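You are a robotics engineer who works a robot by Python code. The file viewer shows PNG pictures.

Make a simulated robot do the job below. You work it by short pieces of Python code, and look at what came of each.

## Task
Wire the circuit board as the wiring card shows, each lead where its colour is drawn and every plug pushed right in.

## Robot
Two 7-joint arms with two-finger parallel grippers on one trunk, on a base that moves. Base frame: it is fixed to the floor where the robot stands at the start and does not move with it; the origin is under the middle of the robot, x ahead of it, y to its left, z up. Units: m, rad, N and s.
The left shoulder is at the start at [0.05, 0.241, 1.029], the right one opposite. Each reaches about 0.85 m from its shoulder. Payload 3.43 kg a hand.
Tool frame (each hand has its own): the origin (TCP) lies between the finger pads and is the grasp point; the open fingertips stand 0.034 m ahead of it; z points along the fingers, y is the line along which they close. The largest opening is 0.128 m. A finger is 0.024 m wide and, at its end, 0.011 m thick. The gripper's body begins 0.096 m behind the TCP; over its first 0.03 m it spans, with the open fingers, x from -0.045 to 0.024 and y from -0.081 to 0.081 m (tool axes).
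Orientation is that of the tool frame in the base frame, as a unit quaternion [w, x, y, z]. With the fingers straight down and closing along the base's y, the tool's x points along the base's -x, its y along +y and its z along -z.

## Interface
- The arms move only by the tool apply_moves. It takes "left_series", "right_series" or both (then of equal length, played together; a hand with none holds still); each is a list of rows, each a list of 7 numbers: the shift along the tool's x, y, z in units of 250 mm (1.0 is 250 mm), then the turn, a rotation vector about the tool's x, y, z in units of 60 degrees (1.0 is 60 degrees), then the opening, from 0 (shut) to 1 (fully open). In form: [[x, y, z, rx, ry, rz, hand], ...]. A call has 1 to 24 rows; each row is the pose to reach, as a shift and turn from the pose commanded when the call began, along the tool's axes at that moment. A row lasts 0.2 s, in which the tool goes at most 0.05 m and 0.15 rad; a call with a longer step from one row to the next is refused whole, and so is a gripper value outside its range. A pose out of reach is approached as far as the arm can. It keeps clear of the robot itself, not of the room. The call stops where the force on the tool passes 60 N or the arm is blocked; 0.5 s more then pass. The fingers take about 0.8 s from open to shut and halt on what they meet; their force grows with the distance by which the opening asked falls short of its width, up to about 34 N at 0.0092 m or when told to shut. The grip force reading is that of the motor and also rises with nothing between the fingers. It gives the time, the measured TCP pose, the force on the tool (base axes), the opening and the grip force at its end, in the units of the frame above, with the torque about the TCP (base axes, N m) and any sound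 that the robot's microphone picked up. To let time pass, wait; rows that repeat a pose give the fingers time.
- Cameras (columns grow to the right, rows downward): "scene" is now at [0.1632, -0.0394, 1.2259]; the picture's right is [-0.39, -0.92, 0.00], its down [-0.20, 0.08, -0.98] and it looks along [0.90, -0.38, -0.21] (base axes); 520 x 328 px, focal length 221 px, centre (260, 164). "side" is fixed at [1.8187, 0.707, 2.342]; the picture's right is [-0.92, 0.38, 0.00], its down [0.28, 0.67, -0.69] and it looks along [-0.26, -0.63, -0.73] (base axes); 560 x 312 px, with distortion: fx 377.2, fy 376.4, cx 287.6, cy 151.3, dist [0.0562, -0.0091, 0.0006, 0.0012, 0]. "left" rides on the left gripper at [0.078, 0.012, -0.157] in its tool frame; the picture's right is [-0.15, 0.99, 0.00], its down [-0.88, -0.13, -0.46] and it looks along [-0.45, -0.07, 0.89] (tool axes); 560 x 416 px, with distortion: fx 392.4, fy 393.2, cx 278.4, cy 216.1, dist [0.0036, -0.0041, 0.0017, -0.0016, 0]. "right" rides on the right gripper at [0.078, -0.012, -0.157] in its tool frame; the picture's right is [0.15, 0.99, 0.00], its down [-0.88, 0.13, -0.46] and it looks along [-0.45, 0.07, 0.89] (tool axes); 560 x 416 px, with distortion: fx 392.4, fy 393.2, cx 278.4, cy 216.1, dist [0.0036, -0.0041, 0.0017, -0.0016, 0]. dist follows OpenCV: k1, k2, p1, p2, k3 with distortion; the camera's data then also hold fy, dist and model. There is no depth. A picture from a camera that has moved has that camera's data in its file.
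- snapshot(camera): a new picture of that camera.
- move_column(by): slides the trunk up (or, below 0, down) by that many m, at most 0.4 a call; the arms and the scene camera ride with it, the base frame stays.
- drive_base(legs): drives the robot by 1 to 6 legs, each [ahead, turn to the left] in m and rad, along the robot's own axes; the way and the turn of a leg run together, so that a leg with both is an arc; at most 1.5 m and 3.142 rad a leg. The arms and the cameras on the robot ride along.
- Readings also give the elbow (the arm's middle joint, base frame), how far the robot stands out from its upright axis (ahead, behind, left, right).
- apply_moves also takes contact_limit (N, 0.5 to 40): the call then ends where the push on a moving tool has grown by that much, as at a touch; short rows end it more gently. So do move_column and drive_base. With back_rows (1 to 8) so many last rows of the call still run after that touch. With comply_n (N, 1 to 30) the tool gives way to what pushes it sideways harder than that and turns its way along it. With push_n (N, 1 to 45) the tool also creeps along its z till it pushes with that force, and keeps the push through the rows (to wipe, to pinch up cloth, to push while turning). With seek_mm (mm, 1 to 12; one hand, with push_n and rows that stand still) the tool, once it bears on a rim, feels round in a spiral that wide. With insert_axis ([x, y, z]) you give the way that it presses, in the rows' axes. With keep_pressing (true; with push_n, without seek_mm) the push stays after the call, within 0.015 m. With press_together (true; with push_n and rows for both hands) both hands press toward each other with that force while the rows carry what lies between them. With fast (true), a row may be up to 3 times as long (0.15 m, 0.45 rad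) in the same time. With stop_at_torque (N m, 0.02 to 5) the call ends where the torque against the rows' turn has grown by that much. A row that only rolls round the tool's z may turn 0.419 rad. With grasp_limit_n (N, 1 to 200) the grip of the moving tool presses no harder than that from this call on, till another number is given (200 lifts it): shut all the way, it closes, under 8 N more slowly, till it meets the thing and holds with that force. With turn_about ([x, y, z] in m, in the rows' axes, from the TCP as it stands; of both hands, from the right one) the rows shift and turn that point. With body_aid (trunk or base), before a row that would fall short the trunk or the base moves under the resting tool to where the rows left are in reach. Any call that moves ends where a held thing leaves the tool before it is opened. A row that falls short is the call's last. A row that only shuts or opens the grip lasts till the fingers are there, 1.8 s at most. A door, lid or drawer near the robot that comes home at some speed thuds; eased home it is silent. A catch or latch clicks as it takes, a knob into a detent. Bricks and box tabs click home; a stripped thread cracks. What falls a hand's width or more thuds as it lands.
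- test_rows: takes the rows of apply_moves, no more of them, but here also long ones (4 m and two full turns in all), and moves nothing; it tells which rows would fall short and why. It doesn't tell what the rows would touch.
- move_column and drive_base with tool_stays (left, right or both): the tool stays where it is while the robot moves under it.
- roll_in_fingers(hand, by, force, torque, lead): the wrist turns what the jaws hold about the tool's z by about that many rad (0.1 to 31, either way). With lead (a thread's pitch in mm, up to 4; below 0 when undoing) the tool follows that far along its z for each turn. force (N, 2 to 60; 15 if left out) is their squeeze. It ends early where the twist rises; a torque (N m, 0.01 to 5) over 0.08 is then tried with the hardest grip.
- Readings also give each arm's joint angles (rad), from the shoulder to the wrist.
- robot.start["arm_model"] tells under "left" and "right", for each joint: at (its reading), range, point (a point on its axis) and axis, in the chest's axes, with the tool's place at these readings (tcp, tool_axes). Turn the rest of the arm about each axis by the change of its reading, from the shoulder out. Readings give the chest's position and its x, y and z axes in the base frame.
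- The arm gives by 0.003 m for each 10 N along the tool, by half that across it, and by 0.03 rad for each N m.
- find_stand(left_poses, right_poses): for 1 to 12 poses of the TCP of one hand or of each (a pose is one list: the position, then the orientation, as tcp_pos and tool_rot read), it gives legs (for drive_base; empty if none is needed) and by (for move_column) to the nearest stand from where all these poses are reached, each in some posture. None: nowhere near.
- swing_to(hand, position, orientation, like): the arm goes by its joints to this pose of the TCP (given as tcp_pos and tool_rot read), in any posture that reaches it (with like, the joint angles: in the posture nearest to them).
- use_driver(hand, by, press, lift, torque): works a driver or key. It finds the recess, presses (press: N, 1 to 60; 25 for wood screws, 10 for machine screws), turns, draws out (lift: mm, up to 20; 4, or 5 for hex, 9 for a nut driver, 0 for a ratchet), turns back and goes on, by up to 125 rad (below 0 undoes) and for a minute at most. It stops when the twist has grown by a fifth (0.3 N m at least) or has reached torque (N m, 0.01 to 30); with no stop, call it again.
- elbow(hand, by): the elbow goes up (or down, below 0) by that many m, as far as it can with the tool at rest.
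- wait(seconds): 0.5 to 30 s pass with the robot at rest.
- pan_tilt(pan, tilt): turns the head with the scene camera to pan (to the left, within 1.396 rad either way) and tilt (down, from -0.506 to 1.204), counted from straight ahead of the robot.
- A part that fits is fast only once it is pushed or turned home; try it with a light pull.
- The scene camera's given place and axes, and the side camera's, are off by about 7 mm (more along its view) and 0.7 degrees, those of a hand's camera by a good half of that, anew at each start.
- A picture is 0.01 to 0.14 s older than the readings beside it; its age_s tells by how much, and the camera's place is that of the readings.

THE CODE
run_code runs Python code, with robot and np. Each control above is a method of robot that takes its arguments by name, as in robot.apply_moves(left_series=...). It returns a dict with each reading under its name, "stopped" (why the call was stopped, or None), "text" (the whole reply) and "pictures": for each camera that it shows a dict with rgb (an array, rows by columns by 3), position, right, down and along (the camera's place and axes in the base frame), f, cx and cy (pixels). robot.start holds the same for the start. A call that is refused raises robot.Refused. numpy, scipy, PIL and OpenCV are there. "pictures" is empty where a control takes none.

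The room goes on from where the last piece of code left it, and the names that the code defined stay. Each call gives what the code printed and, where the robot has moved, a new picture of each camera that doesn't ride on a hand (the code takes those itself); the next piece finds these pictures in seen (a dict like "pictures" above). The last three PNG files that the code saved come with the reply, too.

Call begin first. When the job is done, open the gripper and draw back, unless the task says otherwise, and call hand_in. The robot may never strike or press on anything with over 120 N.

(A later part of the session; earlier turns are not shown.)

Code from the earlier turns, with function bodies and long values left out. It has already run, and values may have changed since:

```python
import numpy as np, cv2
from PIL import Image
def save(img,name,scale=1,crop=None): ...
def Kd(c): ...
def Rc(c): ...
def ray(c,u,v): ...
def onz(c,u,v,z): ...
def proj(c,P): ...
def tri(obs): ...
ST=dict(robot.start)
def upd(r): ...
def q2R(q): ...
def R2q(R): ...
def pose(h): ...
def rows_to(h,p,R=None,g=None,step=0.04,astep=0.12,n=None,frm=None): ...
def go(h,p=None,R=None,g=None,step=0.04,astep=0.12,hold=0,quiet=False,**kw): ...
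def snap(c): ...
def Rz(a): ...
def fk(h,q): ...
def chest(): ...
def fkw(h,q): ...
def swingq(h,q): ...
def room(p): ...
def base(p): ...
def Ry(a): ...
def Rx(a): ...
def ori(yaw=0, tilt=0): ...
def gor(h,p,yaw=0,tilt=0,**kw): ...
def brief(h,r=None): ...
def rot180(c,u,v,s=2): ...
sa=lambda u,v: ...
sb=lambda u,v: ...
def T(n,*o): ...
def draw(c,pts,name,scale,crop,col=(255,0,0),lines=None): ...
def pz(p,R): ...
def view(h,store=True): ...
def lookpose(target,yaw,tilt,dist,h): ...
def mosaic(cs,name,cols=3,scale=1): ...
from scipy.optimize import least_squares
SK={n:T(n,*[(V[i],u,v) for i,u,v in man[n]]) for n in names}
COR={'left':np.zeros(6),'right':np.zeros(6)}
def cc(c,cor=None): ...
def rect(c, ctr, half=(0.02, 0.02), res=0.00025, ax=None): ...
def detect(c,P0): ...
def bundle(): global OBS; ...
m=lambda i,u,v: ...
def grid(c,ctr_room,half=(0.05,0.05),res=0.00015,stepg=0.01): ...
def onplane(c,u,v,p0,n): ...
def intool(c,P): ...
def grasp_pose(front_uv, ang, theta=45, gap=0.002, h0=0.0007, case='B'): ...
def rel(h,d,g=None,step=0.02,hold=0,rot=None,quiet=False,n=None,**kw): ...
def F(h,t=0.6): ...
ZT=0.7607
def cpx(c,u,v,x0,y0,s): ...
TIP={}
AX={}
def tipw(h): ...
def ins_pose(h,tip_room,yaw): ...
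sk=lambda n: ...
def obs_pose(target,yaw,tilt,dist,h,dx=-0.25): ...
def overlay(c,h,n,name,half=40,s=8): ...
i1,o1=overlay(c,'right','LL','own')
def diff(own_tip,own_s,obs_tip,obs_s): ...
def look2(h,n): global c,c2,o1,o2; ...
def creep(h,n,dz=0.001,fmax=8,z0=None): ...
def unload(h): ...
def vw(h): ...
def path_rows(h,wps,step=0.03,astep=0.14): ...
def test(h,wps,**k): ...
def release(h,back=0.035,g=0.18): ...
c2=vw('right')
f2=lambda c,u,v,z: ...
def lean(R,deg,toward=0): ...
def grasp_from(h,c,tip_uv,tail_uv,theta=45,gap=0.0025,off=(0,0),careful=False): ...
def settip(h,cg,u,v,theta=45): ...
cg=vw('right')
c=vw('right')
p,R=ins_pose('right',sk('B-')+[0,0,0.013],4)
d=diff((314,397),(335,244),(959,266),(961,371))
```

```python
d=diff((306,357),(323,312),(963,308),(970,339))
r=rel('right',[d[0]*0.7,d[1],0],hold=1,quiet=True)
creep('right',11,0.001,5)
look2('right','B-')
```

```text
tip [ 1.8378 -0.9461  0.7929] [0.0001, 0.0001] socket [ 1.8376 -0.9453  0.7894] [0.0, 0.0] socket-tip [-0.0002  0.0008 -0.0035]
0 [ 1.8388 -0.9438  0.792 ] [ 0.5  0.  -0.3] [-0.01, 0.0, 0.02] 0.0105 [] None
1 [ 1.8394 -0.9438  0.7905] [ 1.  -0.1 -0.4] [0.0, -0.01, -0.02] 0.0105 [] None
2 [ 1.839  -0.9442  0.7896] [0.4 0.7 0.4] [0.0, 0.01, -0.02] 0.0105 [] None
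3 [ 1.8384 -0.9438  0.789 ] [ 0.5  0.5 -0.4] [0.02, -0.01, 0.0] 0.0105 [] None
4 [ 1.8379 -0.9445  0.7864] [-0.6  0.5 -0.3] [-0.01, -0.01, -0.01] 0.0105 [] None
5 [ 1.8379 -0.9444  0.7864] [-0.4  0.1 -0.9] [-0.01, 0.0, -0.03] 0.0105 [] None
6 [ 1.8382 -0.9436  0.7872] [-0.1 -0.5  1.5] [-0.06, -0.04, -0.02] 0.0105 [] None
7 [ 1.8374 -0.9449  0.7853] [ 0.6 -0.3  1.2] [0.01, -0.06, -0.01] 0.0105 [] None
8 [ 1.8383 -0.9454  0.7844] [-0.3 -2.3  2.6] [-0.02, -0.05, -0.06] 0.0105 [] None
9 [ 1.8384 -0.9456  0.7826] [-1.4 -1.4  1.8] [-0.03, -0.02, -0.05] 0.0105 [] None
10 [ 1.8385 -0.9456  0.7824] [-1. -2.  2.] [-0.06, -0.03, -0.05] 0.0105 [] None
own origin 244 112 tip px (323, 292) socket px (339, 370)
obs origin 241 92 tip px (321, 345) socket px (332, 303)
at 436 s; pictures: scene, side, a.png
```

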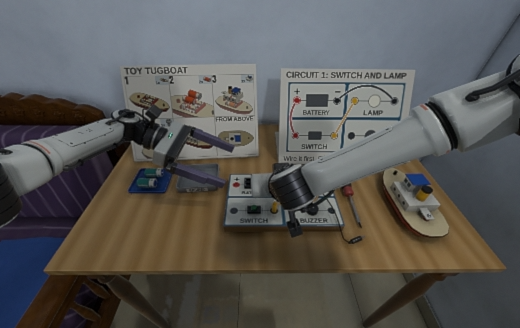

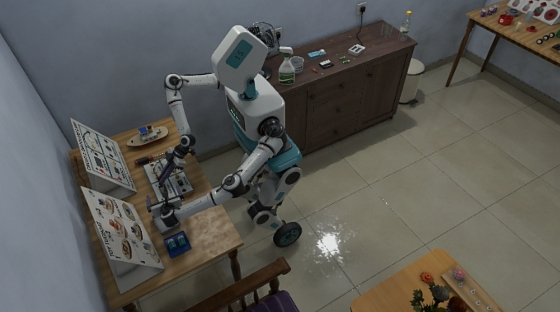

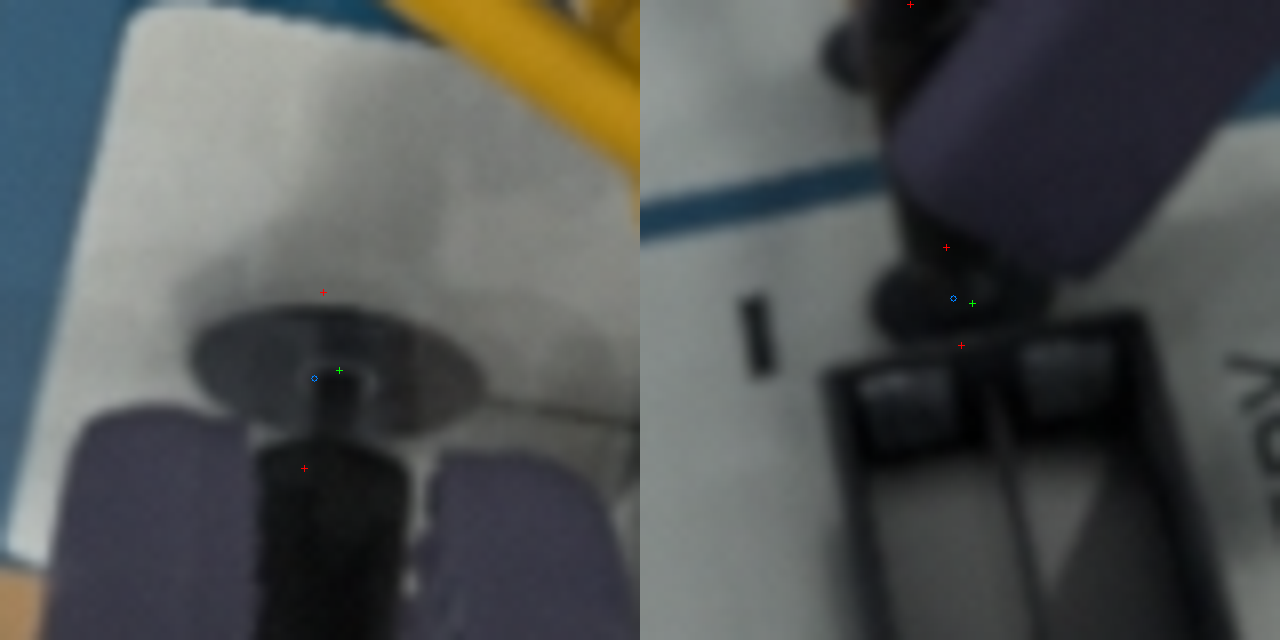

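```python
rel('right',[-0.0004,-0.0006,0],quiet=True)
creep('right',18,0.001,15)
look2('right','B-')
```

```text
0 [ 1.8381 -0.9438  0.7819] [ 0.5 -0.1  2.5] [-0.05, -0.08, 0.0] 0.0105 [] None
1 [ 1.8378 -0.9439  0.7803] [ 0.3 -2.   3.5] [-0.01, -0.06, 0.01] 0.0105 [] None
2 [ 1.8378 -0.9439  0.7799] [-0.1 -1.   3.6] [-0.04, -0.09, 0.0] 0.0105 [] None
3 [ 1.8381 -0.9443  0.7812] [-1.5 -0.4  4.9] [0.03, -0.12, -0.01] 0.0105 [] None
4 [ 1.8385 -0.9441  0.7801] [-1.3 -0.9  5.6] [-0.03, -0.12, -0.04] 0.0105 [] None
5 [ 1.8385 -0.9441  0.7798] [-0.2 -1.   7.6] [-0.01, -0.13, -0.04] 0.0105 [] None
6 [ 1.8389 -0.9447  0.7797] [-1.2 -1.1  7.9] [-0.02, -0.18, -0.06] 0.0105 [] None
7 [ 1.8388 -0.9448  0.7774] [-0.8 -1.1  5.7] [-0.02, -0.14, -0.02] 0.0105 [] None
8 [ 1.8378 -0.9441  0.7758] [-1.5 -1.2  6.2] [-0.03, -0.12, -0.03] 0.0105 [] None
9 [ 1.8376 -0.9446  0.7742] [-0.4 -0.4  5.2] [0.01, -0.18, -0.06] 0.0105 [] None
10 [ 1.8388 -0.9433  0.7753] [-1.3 -1.6  7.7] [-0.03, -0.16, -0.05] 0.0105 [] None
11 [ 1.8388 -0.9433  0.7753] [-2.  -1.7  9. ] [-0.04, -0.12, -0.03] 0.0105 [] None
12 [ 1.8388 -0.9432  0.7754] [-2.4 -2.  10.8] [-0.02, -0.17, 0.01] 0.0105 [] None
13 [ 1.8388 -0.9432  0.7753] [-3.3 -1.8 11.7] [-0.04, -0.16, -0.05] 0.0105 [] None
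14 [ 1.8388 -0.9433  0.7753] [-3.3 -3.3 14.1] [-0.02, -0.2, -0.08] 0.0105 [] None
15 [ 1.8389 -0.9432  0.7753] [-3.9 -2.9 14.7] [-0.07, -0.17, -0.06] 0.0105 [] None
16 [ 1.839  -0.9433  0.7754] [-3.7 -3.4 17.4] [-0.05, -0.21, -0.07] 0.0105 [] None
own origin 245 118 tip px (344, 241) socket px (317, 409)
obs origin 240 98 tip px (323, 381) socket px (326, 274)
at 450 s; pictures: scene, side, a.png
```

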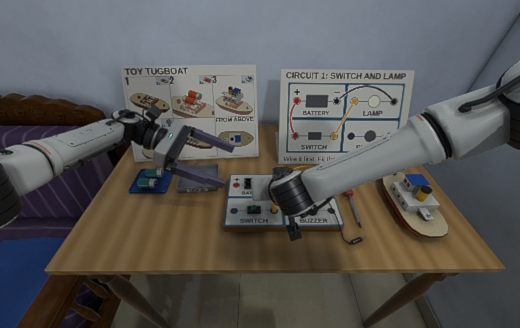

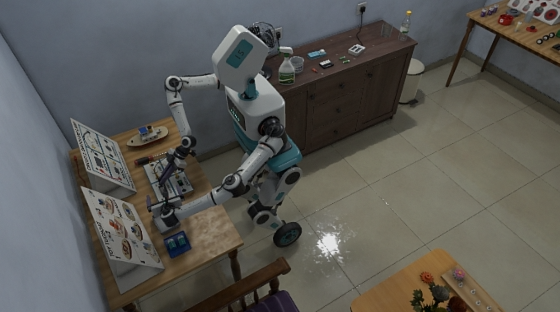

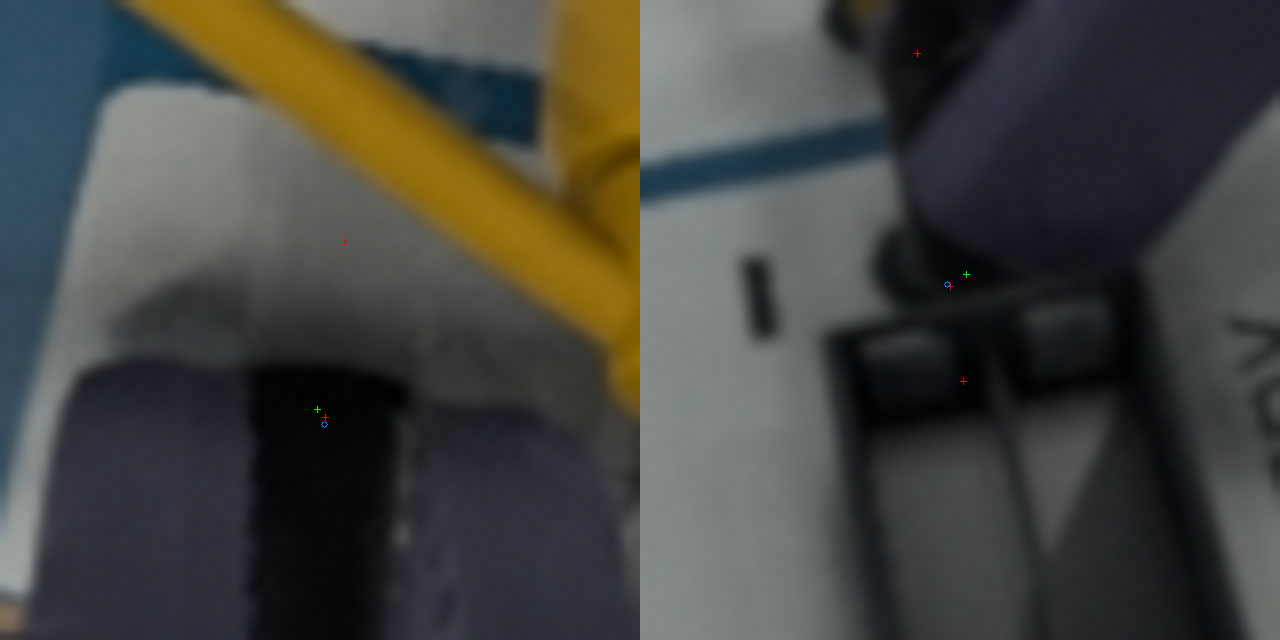

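```python
upd(robot.wait(seconds=0.5));unload('right')
rel('right',[0,-0.001,0],g=0.122,hold=2)
z=room(pose('right')[1][:,2]);rel('right',-z*0.02,step=0.004);rel('right',-z*0.03,step=0.01,g=0.2)
c=vw('right');c2=vw('left');mosaic([c,c2],'a.png',2,1.6)
```

```text
unload [ 1.839  -0.9432  0.7753] [-2.0573 -1.816   9.78  ]
unload [ 1.839  -0.9432  0.7754] [-0.9622 -1.3412  5.01  ]
unload [ 1.839  -0.9431  0.7754] [ 0.3495 -0.6135  0.    ]
right t 454.9 p [ 1.8105 -0.9471  0.8244] z [ 0.7058  0.0525 -0.7065] y [-0.072   0.9974  0.0022] F [ 0.9 -0.2  0.3] w 0.0154 gf 0.1 q [1.801, 0.225, -2.269, 1.806, -2.445, 1.002, -1.15] elb [ 1.599 -1.19   1.176] stop None
right t 456.4 p [ 1.7973 -0.9477  0.8383] z [ 0.7058  0.0525 -0.7065] y [-0.072   0.9974  0.0022] F [-0.1  0.2 -0.7] w 0.0154 gf 0.0 q [1.838, 0.243, -2.255, 1.88, -2.431, 1.04, -1.138] elb [ 1.596 -1.196  1.184] stop None
right t 457.6 p [ 1.7747 -0.9478  0.8595] z [ 0.7076  0.0525 -0.7047] y [-0.0721  0.9974  0.0019] F [ 0.2 -0.2  0.3] w 0.0255 gf 0.0 q [1.892, 0.267, -2.231, 1.983, -2.402, 1.094, -1.121] elb [ 1.591 -1.207  1.204] stop None
at 459 s; pictures: scene, side, a.png
```

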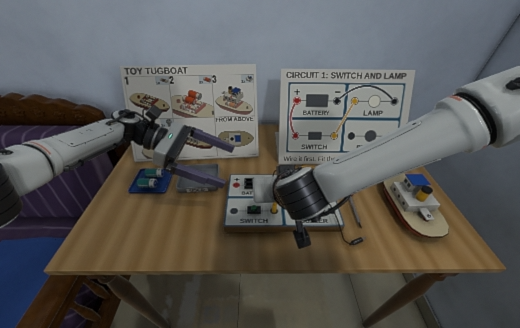

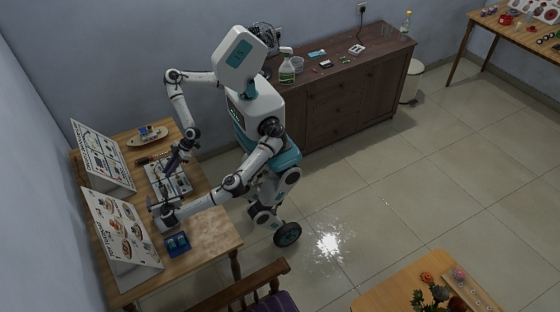

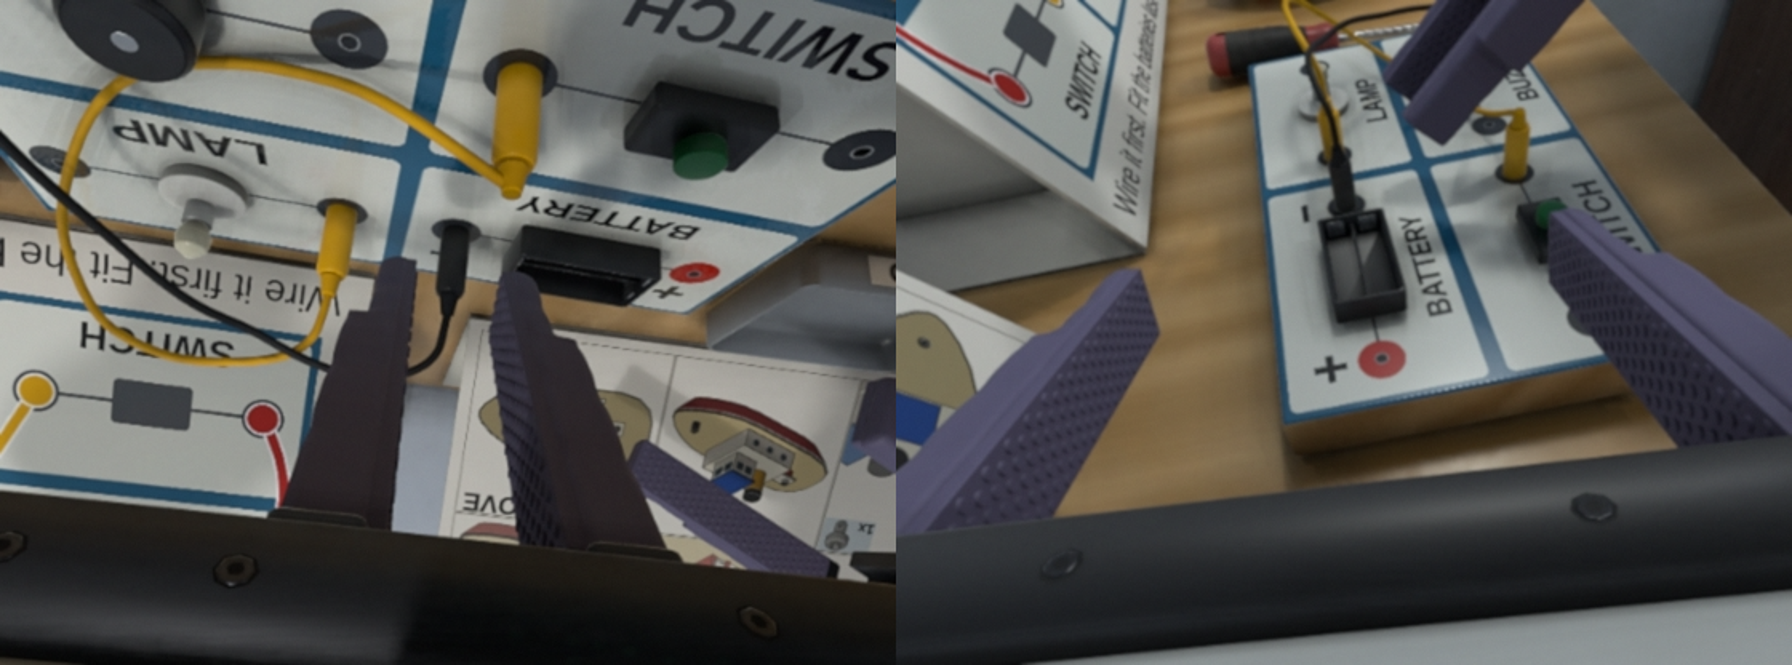

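```python
rel('right',[-0.04,0,0.09],quiet=True)
rel('left',[-0.10,0.13,0.10],quiet=True)
gor('right',[1.70,-1.05,0.98],-45,0,g=0.7,quiet=True)
p,R=lookpose([1.72,-1.10,0.77],-100,-20,0.35,'right');print(room(p))
go('right',p,R)
c=vw('right');save(c['rgb'],'a.png',2);save(grid(c,[1.68,-1.13,ZT+0.006],(0.06,0.06)),'b.png')
```

```text
[ 1.7085 -1.1332  0.945 ]
right t 467.1 p [ 1.7094 -1.133   0.944 ] z [ 0.056   0.3312 -0.9419] y [ 0.9851 -0.1717 -0.0018] F [-0.7 -0.1 -0.7] w 0.0898 gf 0.0 q [2.094, 1.018, -2.086, 1.819, -1.094, 1.192, -0.744] elb [ 1.454 -1.39   1.198] stop None
at 468 s; pictures: scene, side, a.png, b.png
```

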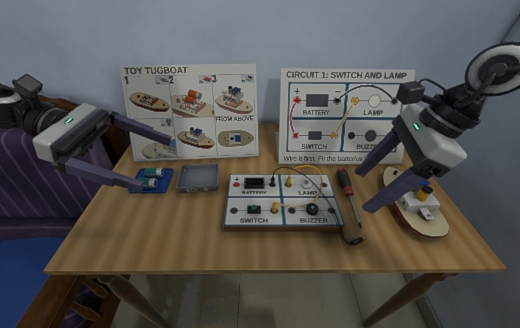

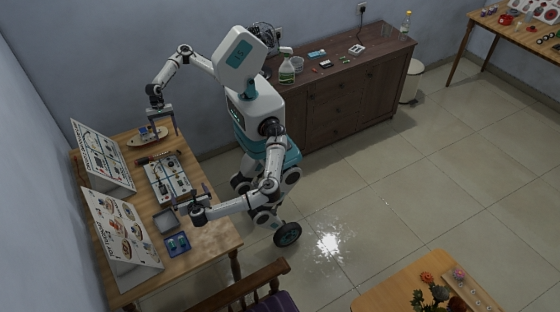

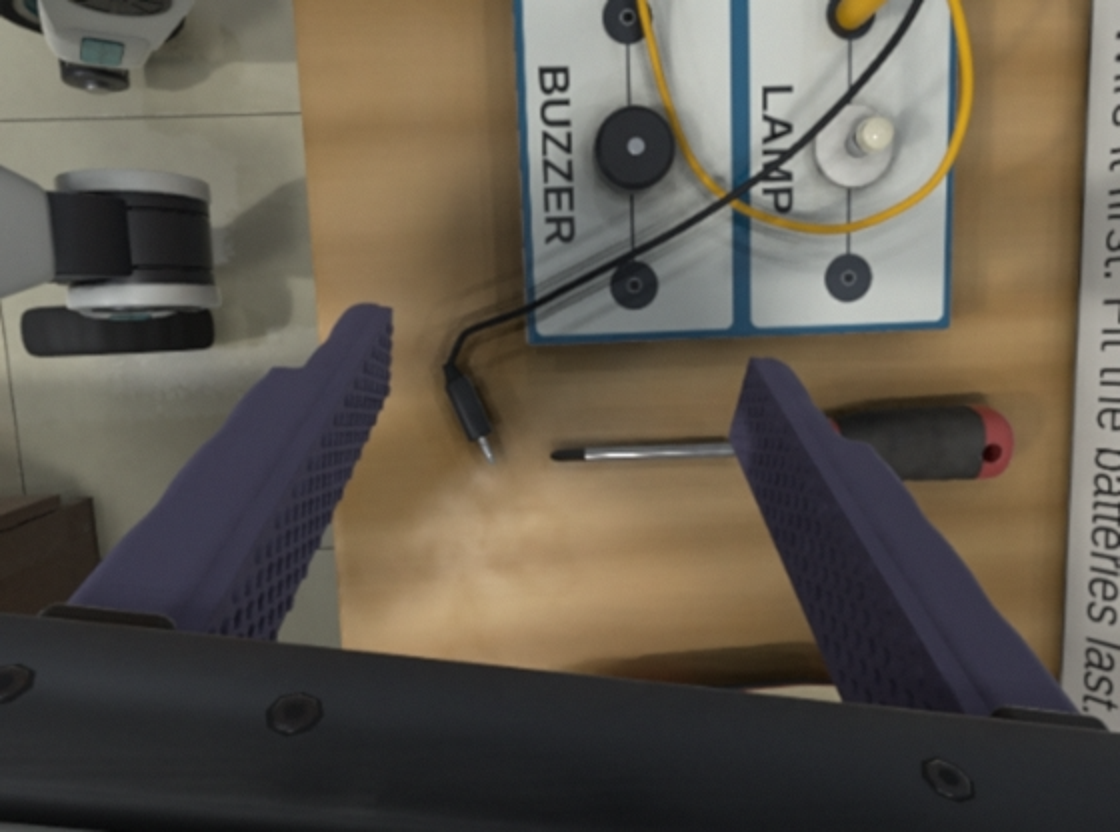

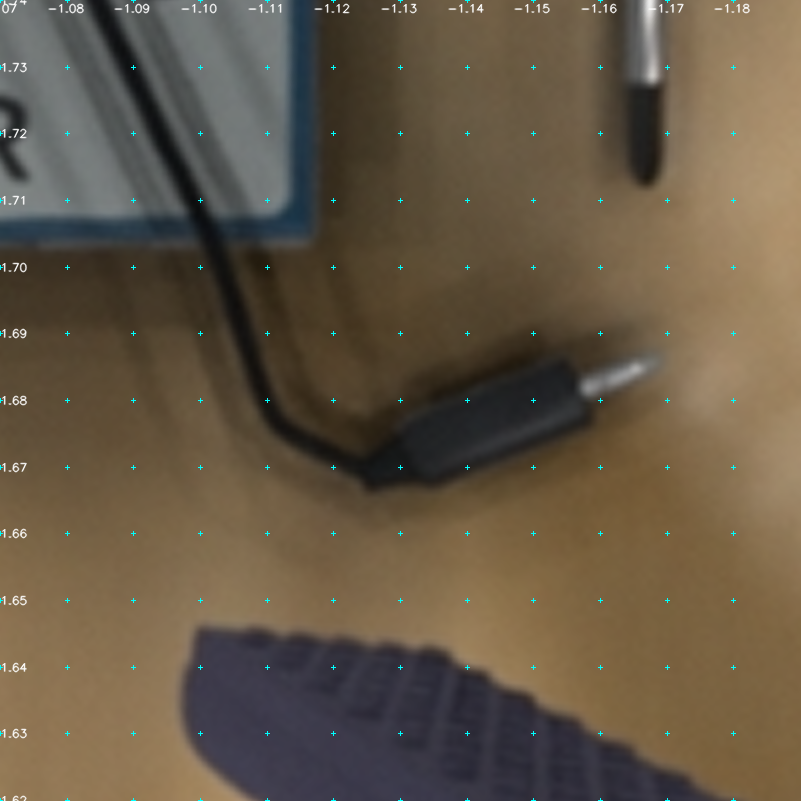

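```python
gor('right',[1.70,-1.30,1.02],-90,-20,quiet=True)
pg,Rg=grasp_pose([1.681,-1.157],-69);print(pg)
gor('left',[1.63,-0.88,0.97],108,-50,g=0.16,quiet=True)
go('left',base(pg+[-0.01,0,0.10]),Rg,quiet=True)
r=go('left',base(pg+[0,0,0.035]),Rg,step=0.02)
c=vw('left')
save(c['rgb'],'a.png',2);save(grid(c,[1.675,-1.145,ZT+0.006],(0.045,0.04)),'b.png')
for yaw in (10,0,-10,-20):
    pe,Re=ins_pose('left',sk('LR')+[0,0,0.04],yaw)
    test('left',[(base([1.67,-1.0,0.92]),ori(100,-45)),(base([1.70,-1.0,0.93]),ori(60,0)),(base([1.72,-1.05,0.93]),ori(20,30)),(pe,Re),(pe-[0,0,0.06],Re)])
```

```text
[ 1.6688 -1.1251  0.7936]
left t 474.0 p [ 1.6694 -1.1255  0.8256] z [ 0.2523 -0.6624 -0.7054] y [-0.934  -0.3573  0.0014] F [-0.1  1.2 -0.1] w 0.0206 gf 0.0 q [1.559, -0.063, -1.981, 1.564, -2.227, 0.511, 0.895] elb [ 1.61  -0.694  1.112] stop None
12 left hand would fall short: row 8, 9, 10, 11, 12 (row 8: the arm would meet the robot's body; short by 0.006 m and 0.105 rad; no clear posture reaches the last pose from here; it does with the tool turned by [-0.349, -0.122, -0.367] rad about the base axes; with body_aid the robot looks for a place from which the rows are in reach)
12 left hand would fall short: row 8, 9, 10, 11, 12 (row 8: the arm would meet the robot's body; short by 0.006 m and 0.105 rad; no clear posture reaches the last pose from here; it does with the tool turned by [-0.175, -0.017, -0.192] rad about the base axes; with body_aid the robot looks for a place from which the rows are in reach)
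12 left hand would fall short: row 8, 9, 10, 11, 12 (row 8: the arm would meet the robot's body; short by 0.006 m and 0.105 rad; the last pose is in reach with the trunk moved by -0.1 m; with body_aid the robot looks for a place from which the rows are in reach)
13 left hand would fall short: row 8, 9, 10, 11, 12, 13 (row 8: the arm would meet the robot's body; short by 0.006 m and 0.105 rad; another posture of the arm reaches the last pose; with body_aid the robot looks for a place from which the rows are in reach)
at 474 s; pictures: scene, side, a.png, b.png
```

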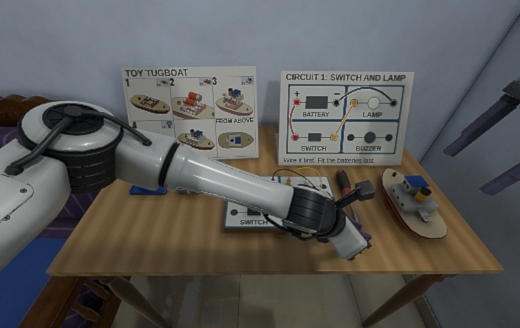

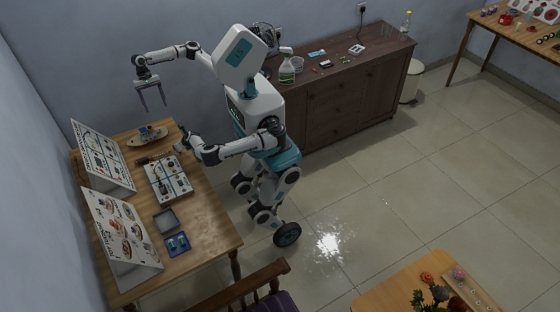

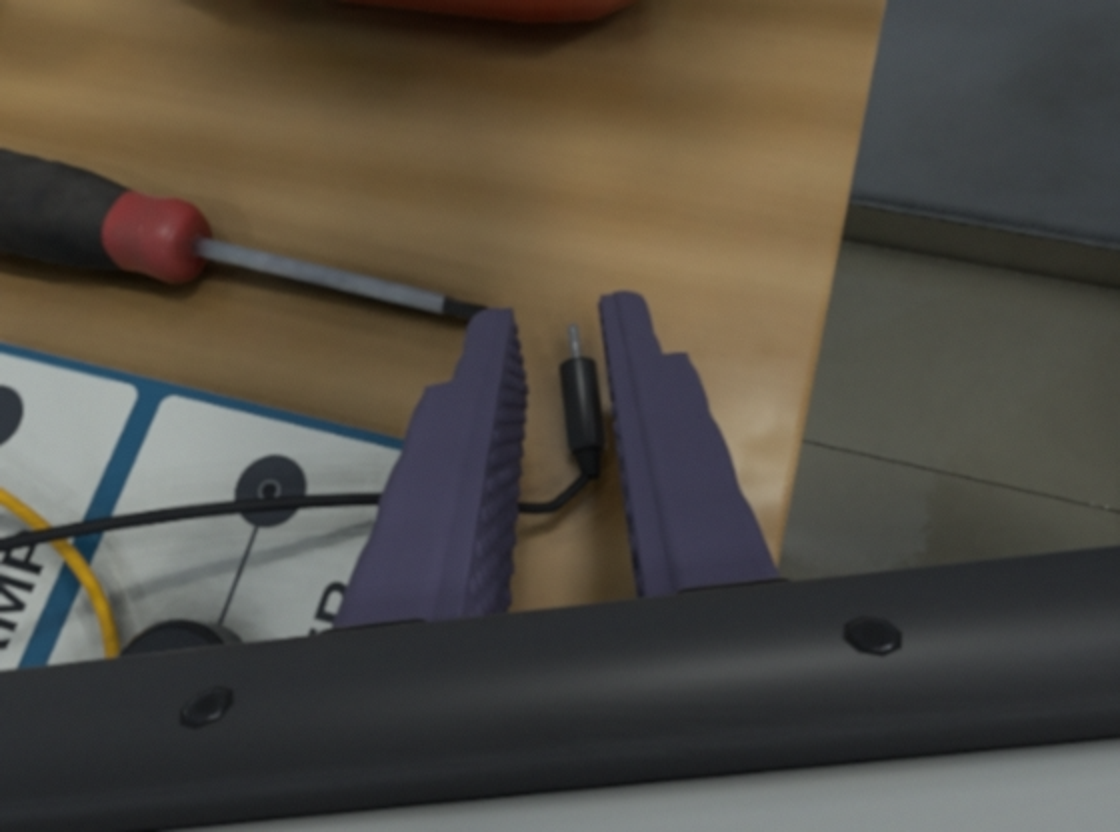

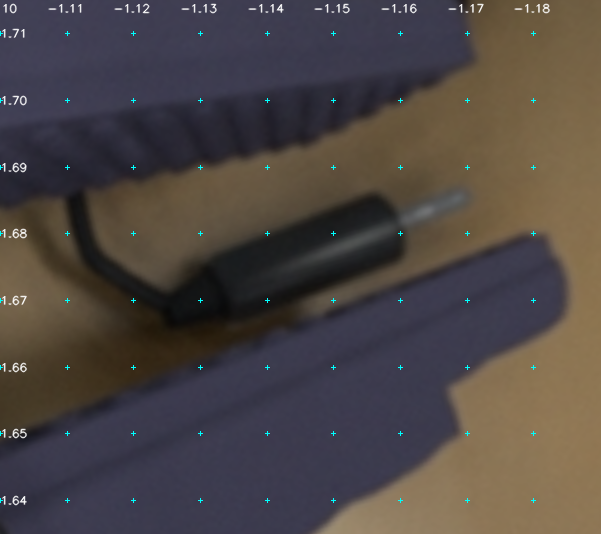

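```python
rel('left',[-0.01,0.02,0.08],quiet=True)
upd(robot.pan_tilt(pan=0.25,tilt=0.55))
r=upd(robot.drive_base(legs=[[0,-0.38]],tool_stays='both'));print(r['stopped'],ST['robot x, y, heading']);brief('left',r);brief('right')
r=go('left',base(pg+[0,0,0.035]),Rg,step=0.02)
c=vw('left')
save(grid(c,[1.675,-1.145,ZT+0.006],(0.045,0.04)),'b.png')
for yaw in (10,0,-10):
    pe,Re=ins_pose('left',sk('LR')+[0,0,0.04],yaw)
    test('left',[(base([1.67,-1.02,0.92]),ori(100,-45)),(base([1.69,-1.03,0.93]),ori(60,0)),(base([1.72,-1.06,0.93]),ori(20,30)),(pe,Re),(pe-[0,0,0.06],Re)])
```

```text
None [1.3594, -0.7164, -0.247]
left t 481.1 p [ 1.6599 -1.1052  0.9059] z [ 0.2544 -0.6606 -0.7063] y [-0.9329 -0.3603  0.0009] F [-0.6  0.2  0.2] w 0.0206 gf 0.0 q [1.752, 0.476, -1.922, 2.094, -2.318, 0.794, 1.185] elb [ 1.691 -0.679  1.166] stop None
right t 481.1 p [ 1.698  -1.3015  1.02  ] z [ 0.0001  0.3419 -0.9397] y [ 1.     -0.0018 -0.0006] F [ 0.4 -0.1 -0.4] w 0.0898 gf 0.1 q [1.932, 0.513, -1.902, 0.934, -0.883, 1.639, -1.546] elb [ 1.402 -1.362  1.21 ] stop None
left t 482.6 p [ 1.6704 -1.125   0.8281] z [ 0.2544 -0.6606 -0.7063] y [-0.9329 -0.3603  0.0009] F [-0.   0.4  1.2] w 0.0206 gf 0.1 q [1.552, 0.398, -1.965, 1.936, -2.534, 0.745, 1.229] elb [ 1.699 -0.705  1.106] stop None
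12 every row is in reach
12 every row is in reach
12 every row is in reach
at 483 s; pictures: scene, side, b.png
```

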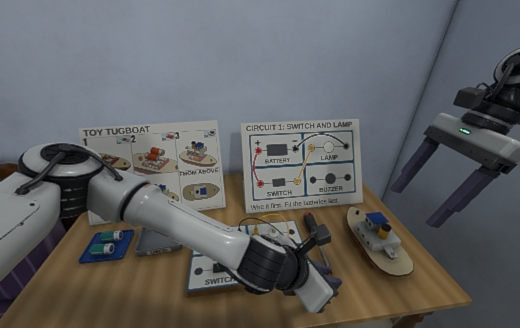

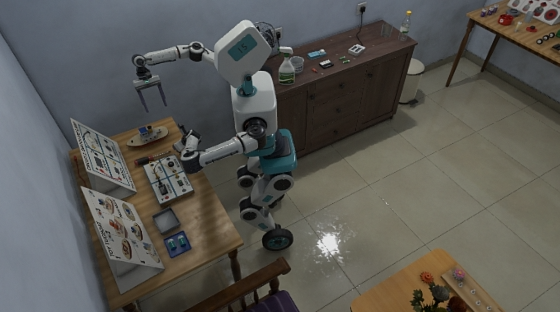

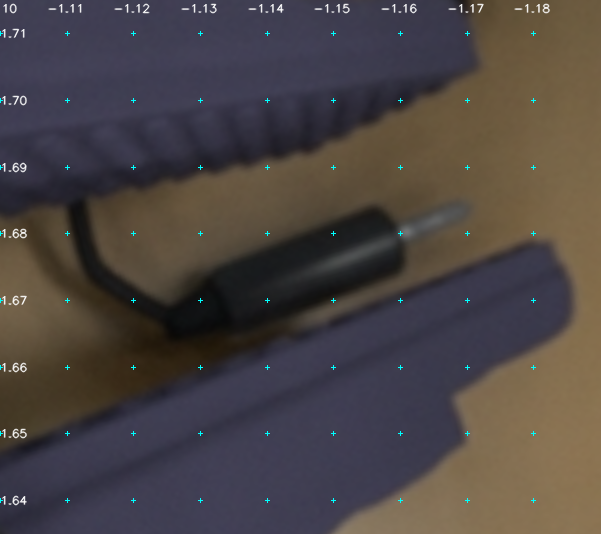

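```python
r=grasp_from('left',c,[1.6837,-1.1707],[1.6665,-1.1255])
c=vw('left');save(c['rgb'],'a.png',3,(160,100,400,310))
```

```text
ang -69.16662984298567 d [-0.0021 -0.0008 -0.035 ] rot [ 0.0698 -0.154  -0.3476]
left t 489.0 p [ 1.6686 -1.126   0.7923] z [ 0.2487 -0.6621 -0.7069] y [-0.9362 -0.3516  0.    ] F [-0.5 -0.5 -0.1] w 0.0206 gf 0.6 q [1.447, 0.386, -1.981, 1.874, -2.646, 0.717, 1.244] elb [ 1.693 -0.707  1.078] stop stopped in row 12 (left hand): the force on the tool changed by as much as was asked; the commanded pose now lies on the row's line, as far along as the tool got
   > stopped in row 12 (left hand): the force on the tool changed by as much as was asked; the commanded pose now lies on the row's line, as far along as the tool got
at 490 s; pictures: scene, side, a.png
```

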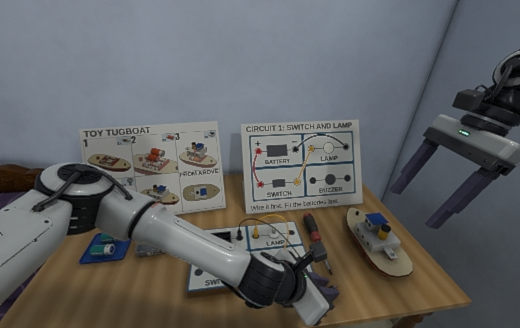

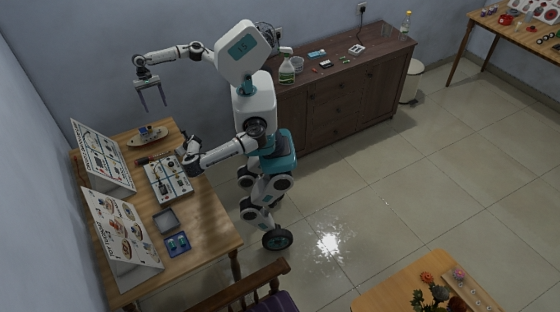

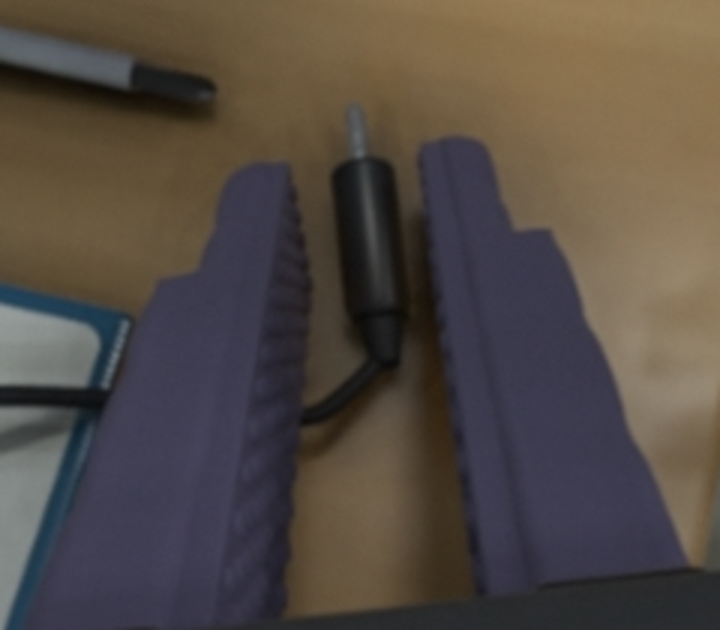

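```python
rel('left',[-0.0003,0.0009,0.0004],quiet=True)
r=rel('left',[0,0,0],g=0.0,hold=1)
cg=vw('left')
r=rel('left',[0,0,0.05],step=0.01)
c=vw('left')
save(np.hstack([cg['rgb'][100:310,160:400],c['rgb'][100:310,160:400]]),'a.png',3)
go('left',base([1.675,-1.08,0.90]),ori(90,-25),step=0.015,astep=0.08)
go('left',base([1.69,-1.07,0.91]),ori(50,10),step=0.015,astep=0.08)
go('left',base([1.73,-1.09,0.91]),ori(10,40),step=0.015,astep=0.08)
c=vw('left');save(c['rgb'],'b.png',1.5)
```

```text
left t 491.0 p [ 1.6674 -1.1249  0.7925] z [ 0.2487 -0.6621 -0.7069] y [-0.9362 -0.3516  0.    ] F [-0.5  0.4  0.5] w 0.0101 gf 34.1 q [1.445, 0.387, -1.981, 1.88, -2.648, 0.719, 1.244] elb [ 1.695 -0.705  1.079] stop None
left t 493.2 p [ 1.669  -1.1248  0.8426] z [ 0.2486 -0.6602 -0.7087] y [-0.9361 -0.3518 -0.0006] F [ 0.2 -0.1 -1.1] w 0.0101 gf 34.1 q [1.581, 0.403, -1.965, 1.955, -2.503, 0.744, 1.218] elb [ 1.696 -0.703  1.119] stop None
left t 495.5 p [ 1.6715 -1.08    0.9007] z [ 0.0024 -0.4225 -0.9064] y [-1.      0.0014 -0.0033] F [-0.5 -0.3 -0.2] w 0.0101 gf 34.1 q [1.922, 0.396, -2.019, 1.813, -1.382, 0.775, 0.143] elb [ 1.684 -0.697  1.218] stop None
left t 498.3 p [ 1.6915 -1.0691  0.9091] z [ 0.1155  0.1369 -0.9838] y [-0.7707  0.6372 -0.0018] F [-1.   0.3 -0.7] w 0.0101 gf 34.1 q [1.927, 0.012, -1.993, 1.372, -1.232, 1.405, -0.642] elb [ 1.65  -0.812  1.223] stop None
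left t 501.0 p [ 1.7301 -1.0907  0.9102] z [ 0.6317  0.1059 -0.768 ] y [-0.1719  0.9851 -0.0055] F [-0.9  0.4 -0.1] w 0.0101 gf 34.3 q [2.004, -0.168, -2.136, 1.52, -1.677, 1.37, -0.93] elb [ 1.62  -0.857  1.239] stop None
at 501 s; pictures: scene, side, a.png, b.png
```

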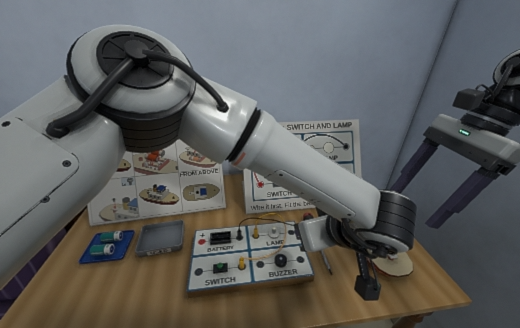

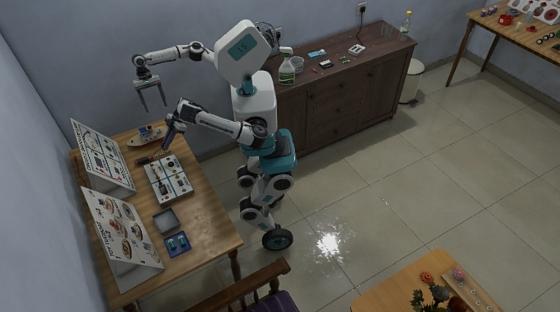

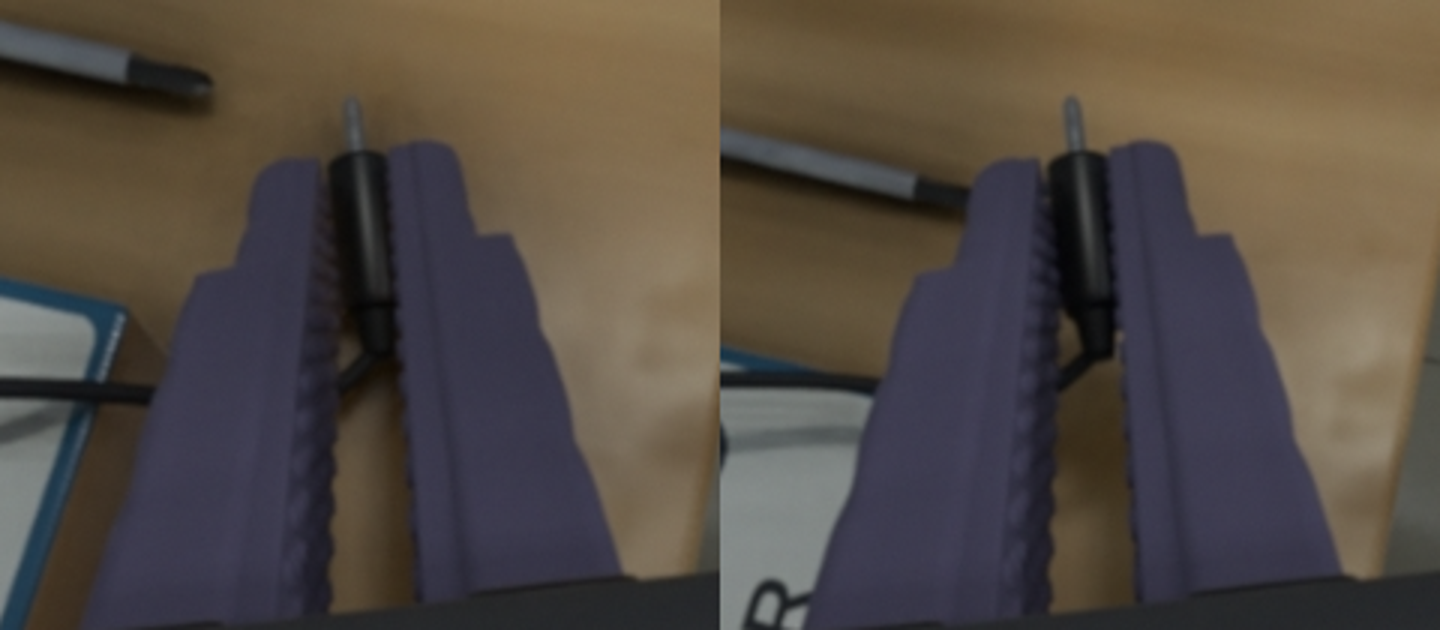

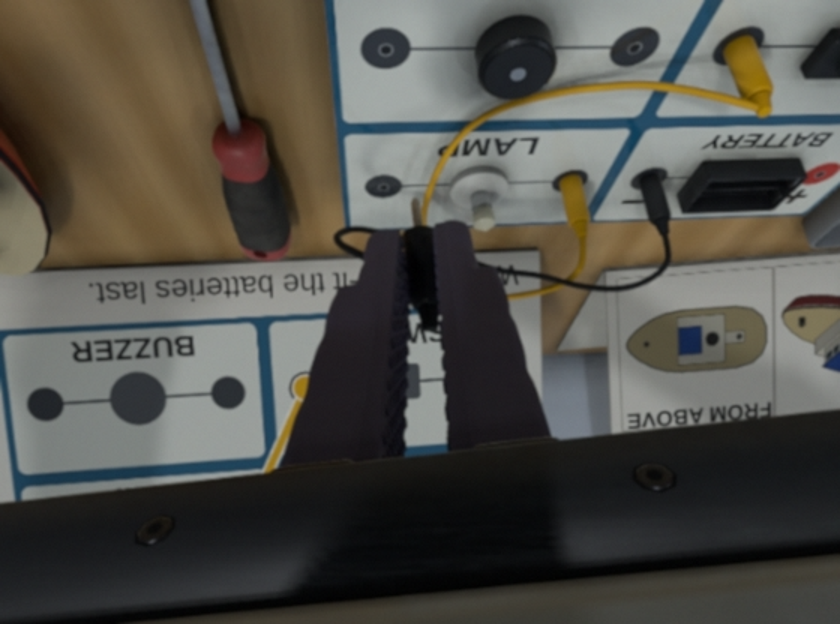

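```python
settip('left',*cpx(cg,351,97,160,100,3))
def pnp(c,ns,verbose=True):
    obs=[]
    for n in ns:
        uv,good,rad,s=detect(dict(c,hand='none'),SK[n])
        if verbose:print(n,uv.round(1),round(good,2),round(rad,2),round(s))
        if good>0.7:obs.append((n,uv))
    Pn=np.array([SK[n] for n,_ in obs]);U=np.array([u for _,u in obs])
    def res(x): return np.concatenate([((proj(cc(c,x),Pn)-U)/0.4).ravel(),x[:3]/0.003,x[3:]/0.003])
    f=least_squares(res,np.zeros(6),x_scale=0.001)
    if verbose:print('corr',f.x,'res',(f.fun[:-6]*0.4).round(2))
    cn=cc(c,f.x);Rd=Rc(cn)@Rc(c).T
    cn['tR']=Rd@c['tR'];cn['tp']=np.array(cn['position'])+Rd@(c['tp']-np.array(c['position']))
    return cn
COR['none']=np.zeros(6)
def look1(h,n,ns):
    global c,o1
    c=vw(h);cn=pnp(c,ns)
    t=room(cn['tp']+cn['tR']@TIP[h]);d=sk(n)-t
    print('tip by pnp',t,'socket-tip',d,'by readings',sk(n)-tipw(h)[0],'axis',room(cn['tR']@AX[h]))
    i1,o1=overlay(cn,h,n,'own');save(np.hstack([i1,np.array(Image.fromarray(c['rgb']).resize((861,640),Image.BICUBIC))]),'a.png')
    return d
p,R=ins_pose('left',sk('LR')+[0,0,0.05],5)
r=go('left',p,R,step=0.012,astep=0.08,quiet=True)
p,R=ins_pose('left',sk('LR')+[0,0,0.014],5)
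r=go('left',p,R,step=0.008)
d=look1('left','LR',['LR','ZR','ZL'])
```

```text
tip tool [ 0.016  -0.0007  0.0541]
left t 504.8 p [ 1.8094 -1.0961  0.8524] z [ 0.7053  0.066  -0.7058] y [-0.0899  0.9959  0.0034] F [-0.7 -1.1 -0.4] w 0.0102 gf 34.1 q [1.78, -0.122, -2.206, 1.339, -1.969, 1.292, -1.047] elb [ 1.646 -0.854  1.176] stop None
LR [271.8 109.7] 1.0 9.78 84
numpy/_core/fromnumeric.py:3860: RuntimeWarning: Mean of empty slice.
  return _methods._mean(a, axis=axis, dtype=dtype,
numpy/_core/_methods.py:144: RuntimeWarning: invalid value encountered in scalar divide
  ret = ret.dtype.type(ret / rcount)
ZR [269.6 -60.1] nan 8.75 11
ZL [560.8 -49.4] nan 8.75 0
corr [ 0.0025 -0.0009 -0.0002  0.0002  0.0005  0.0001] res [ 0.02 -0.01]
tip by pnp [ 1.8368 -1.0921  0.8034] socket-tip [ 0.0012 -0.0013 -0.0148] by readings [ 0.0017  0.0009 -0.0142] axis [ 0.0007  0.0029 -1.    ]
own origin 232 80 tip px (328, 411) socket px (322, 241)
at 505 s; pictures: scene, side, a.png
```

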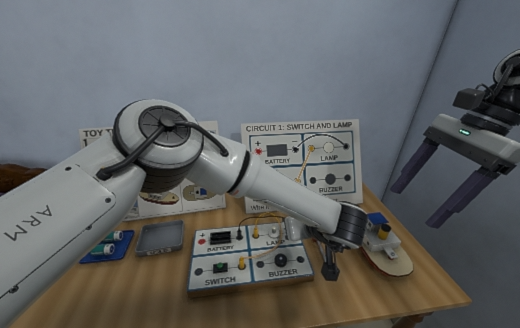

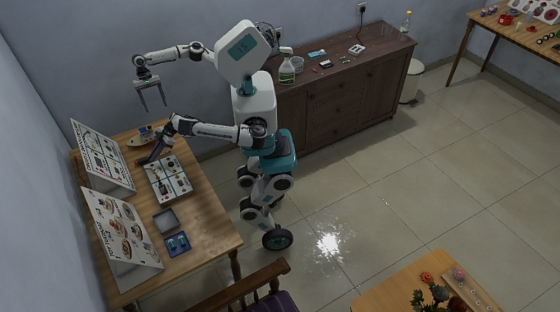

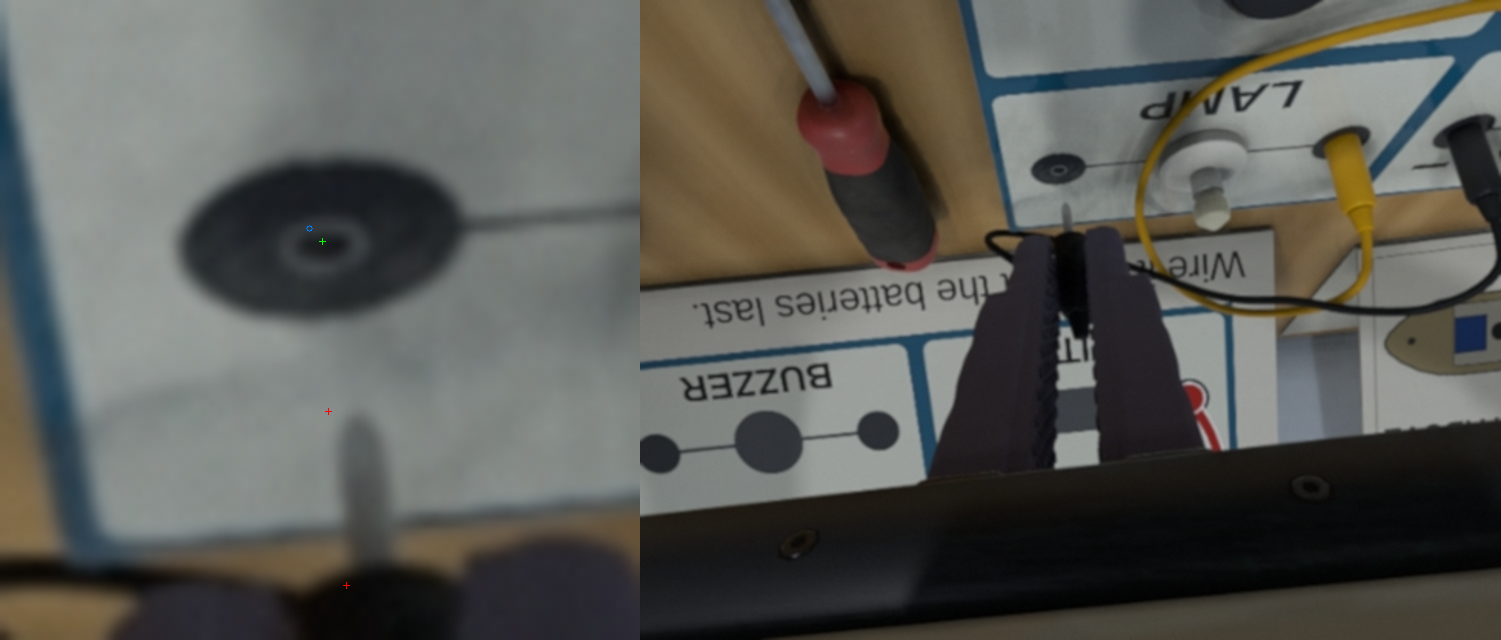

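```python
r=rel('left',[0.0014,-0.0013,-0.010],step=0.003,hold=1)
d=look1('left','LR',['LR'])
```

```text
left t 506.3 p [ 1.8101 -1.0956  0.844 ] z [ 0.7053  0.066  -0.7058] y [-0.0899  0.9959  0.0034] F [-0.1 -0.1  0.5] w 0.0102 gf 33.8 q [1.758, -0.133, -2.218, 1.314, -1.979, 1.279, -1.045] elb [ 1.648 -0.857  1.166] stop None
LR [275.5 123.1] 0.93 9.85 65
corr [ 0.0022 -0.0006 -0.0001  0.0001  0.0005  0.0001] res [ 0.02 -0.01]
tip by pnp [ 1.8386 -1.0933  0.7938] socket-tip [-0.0006 -0.0001 -0.0051] by readings [ 0.0009  0.0004 -0.0058] axis [ 0.0013  0.0032 -1.    ]
own origin 235 87 tip px (331, 362) socket px (328, 292)
at 507 s; pictures: scene, side, a.png
```

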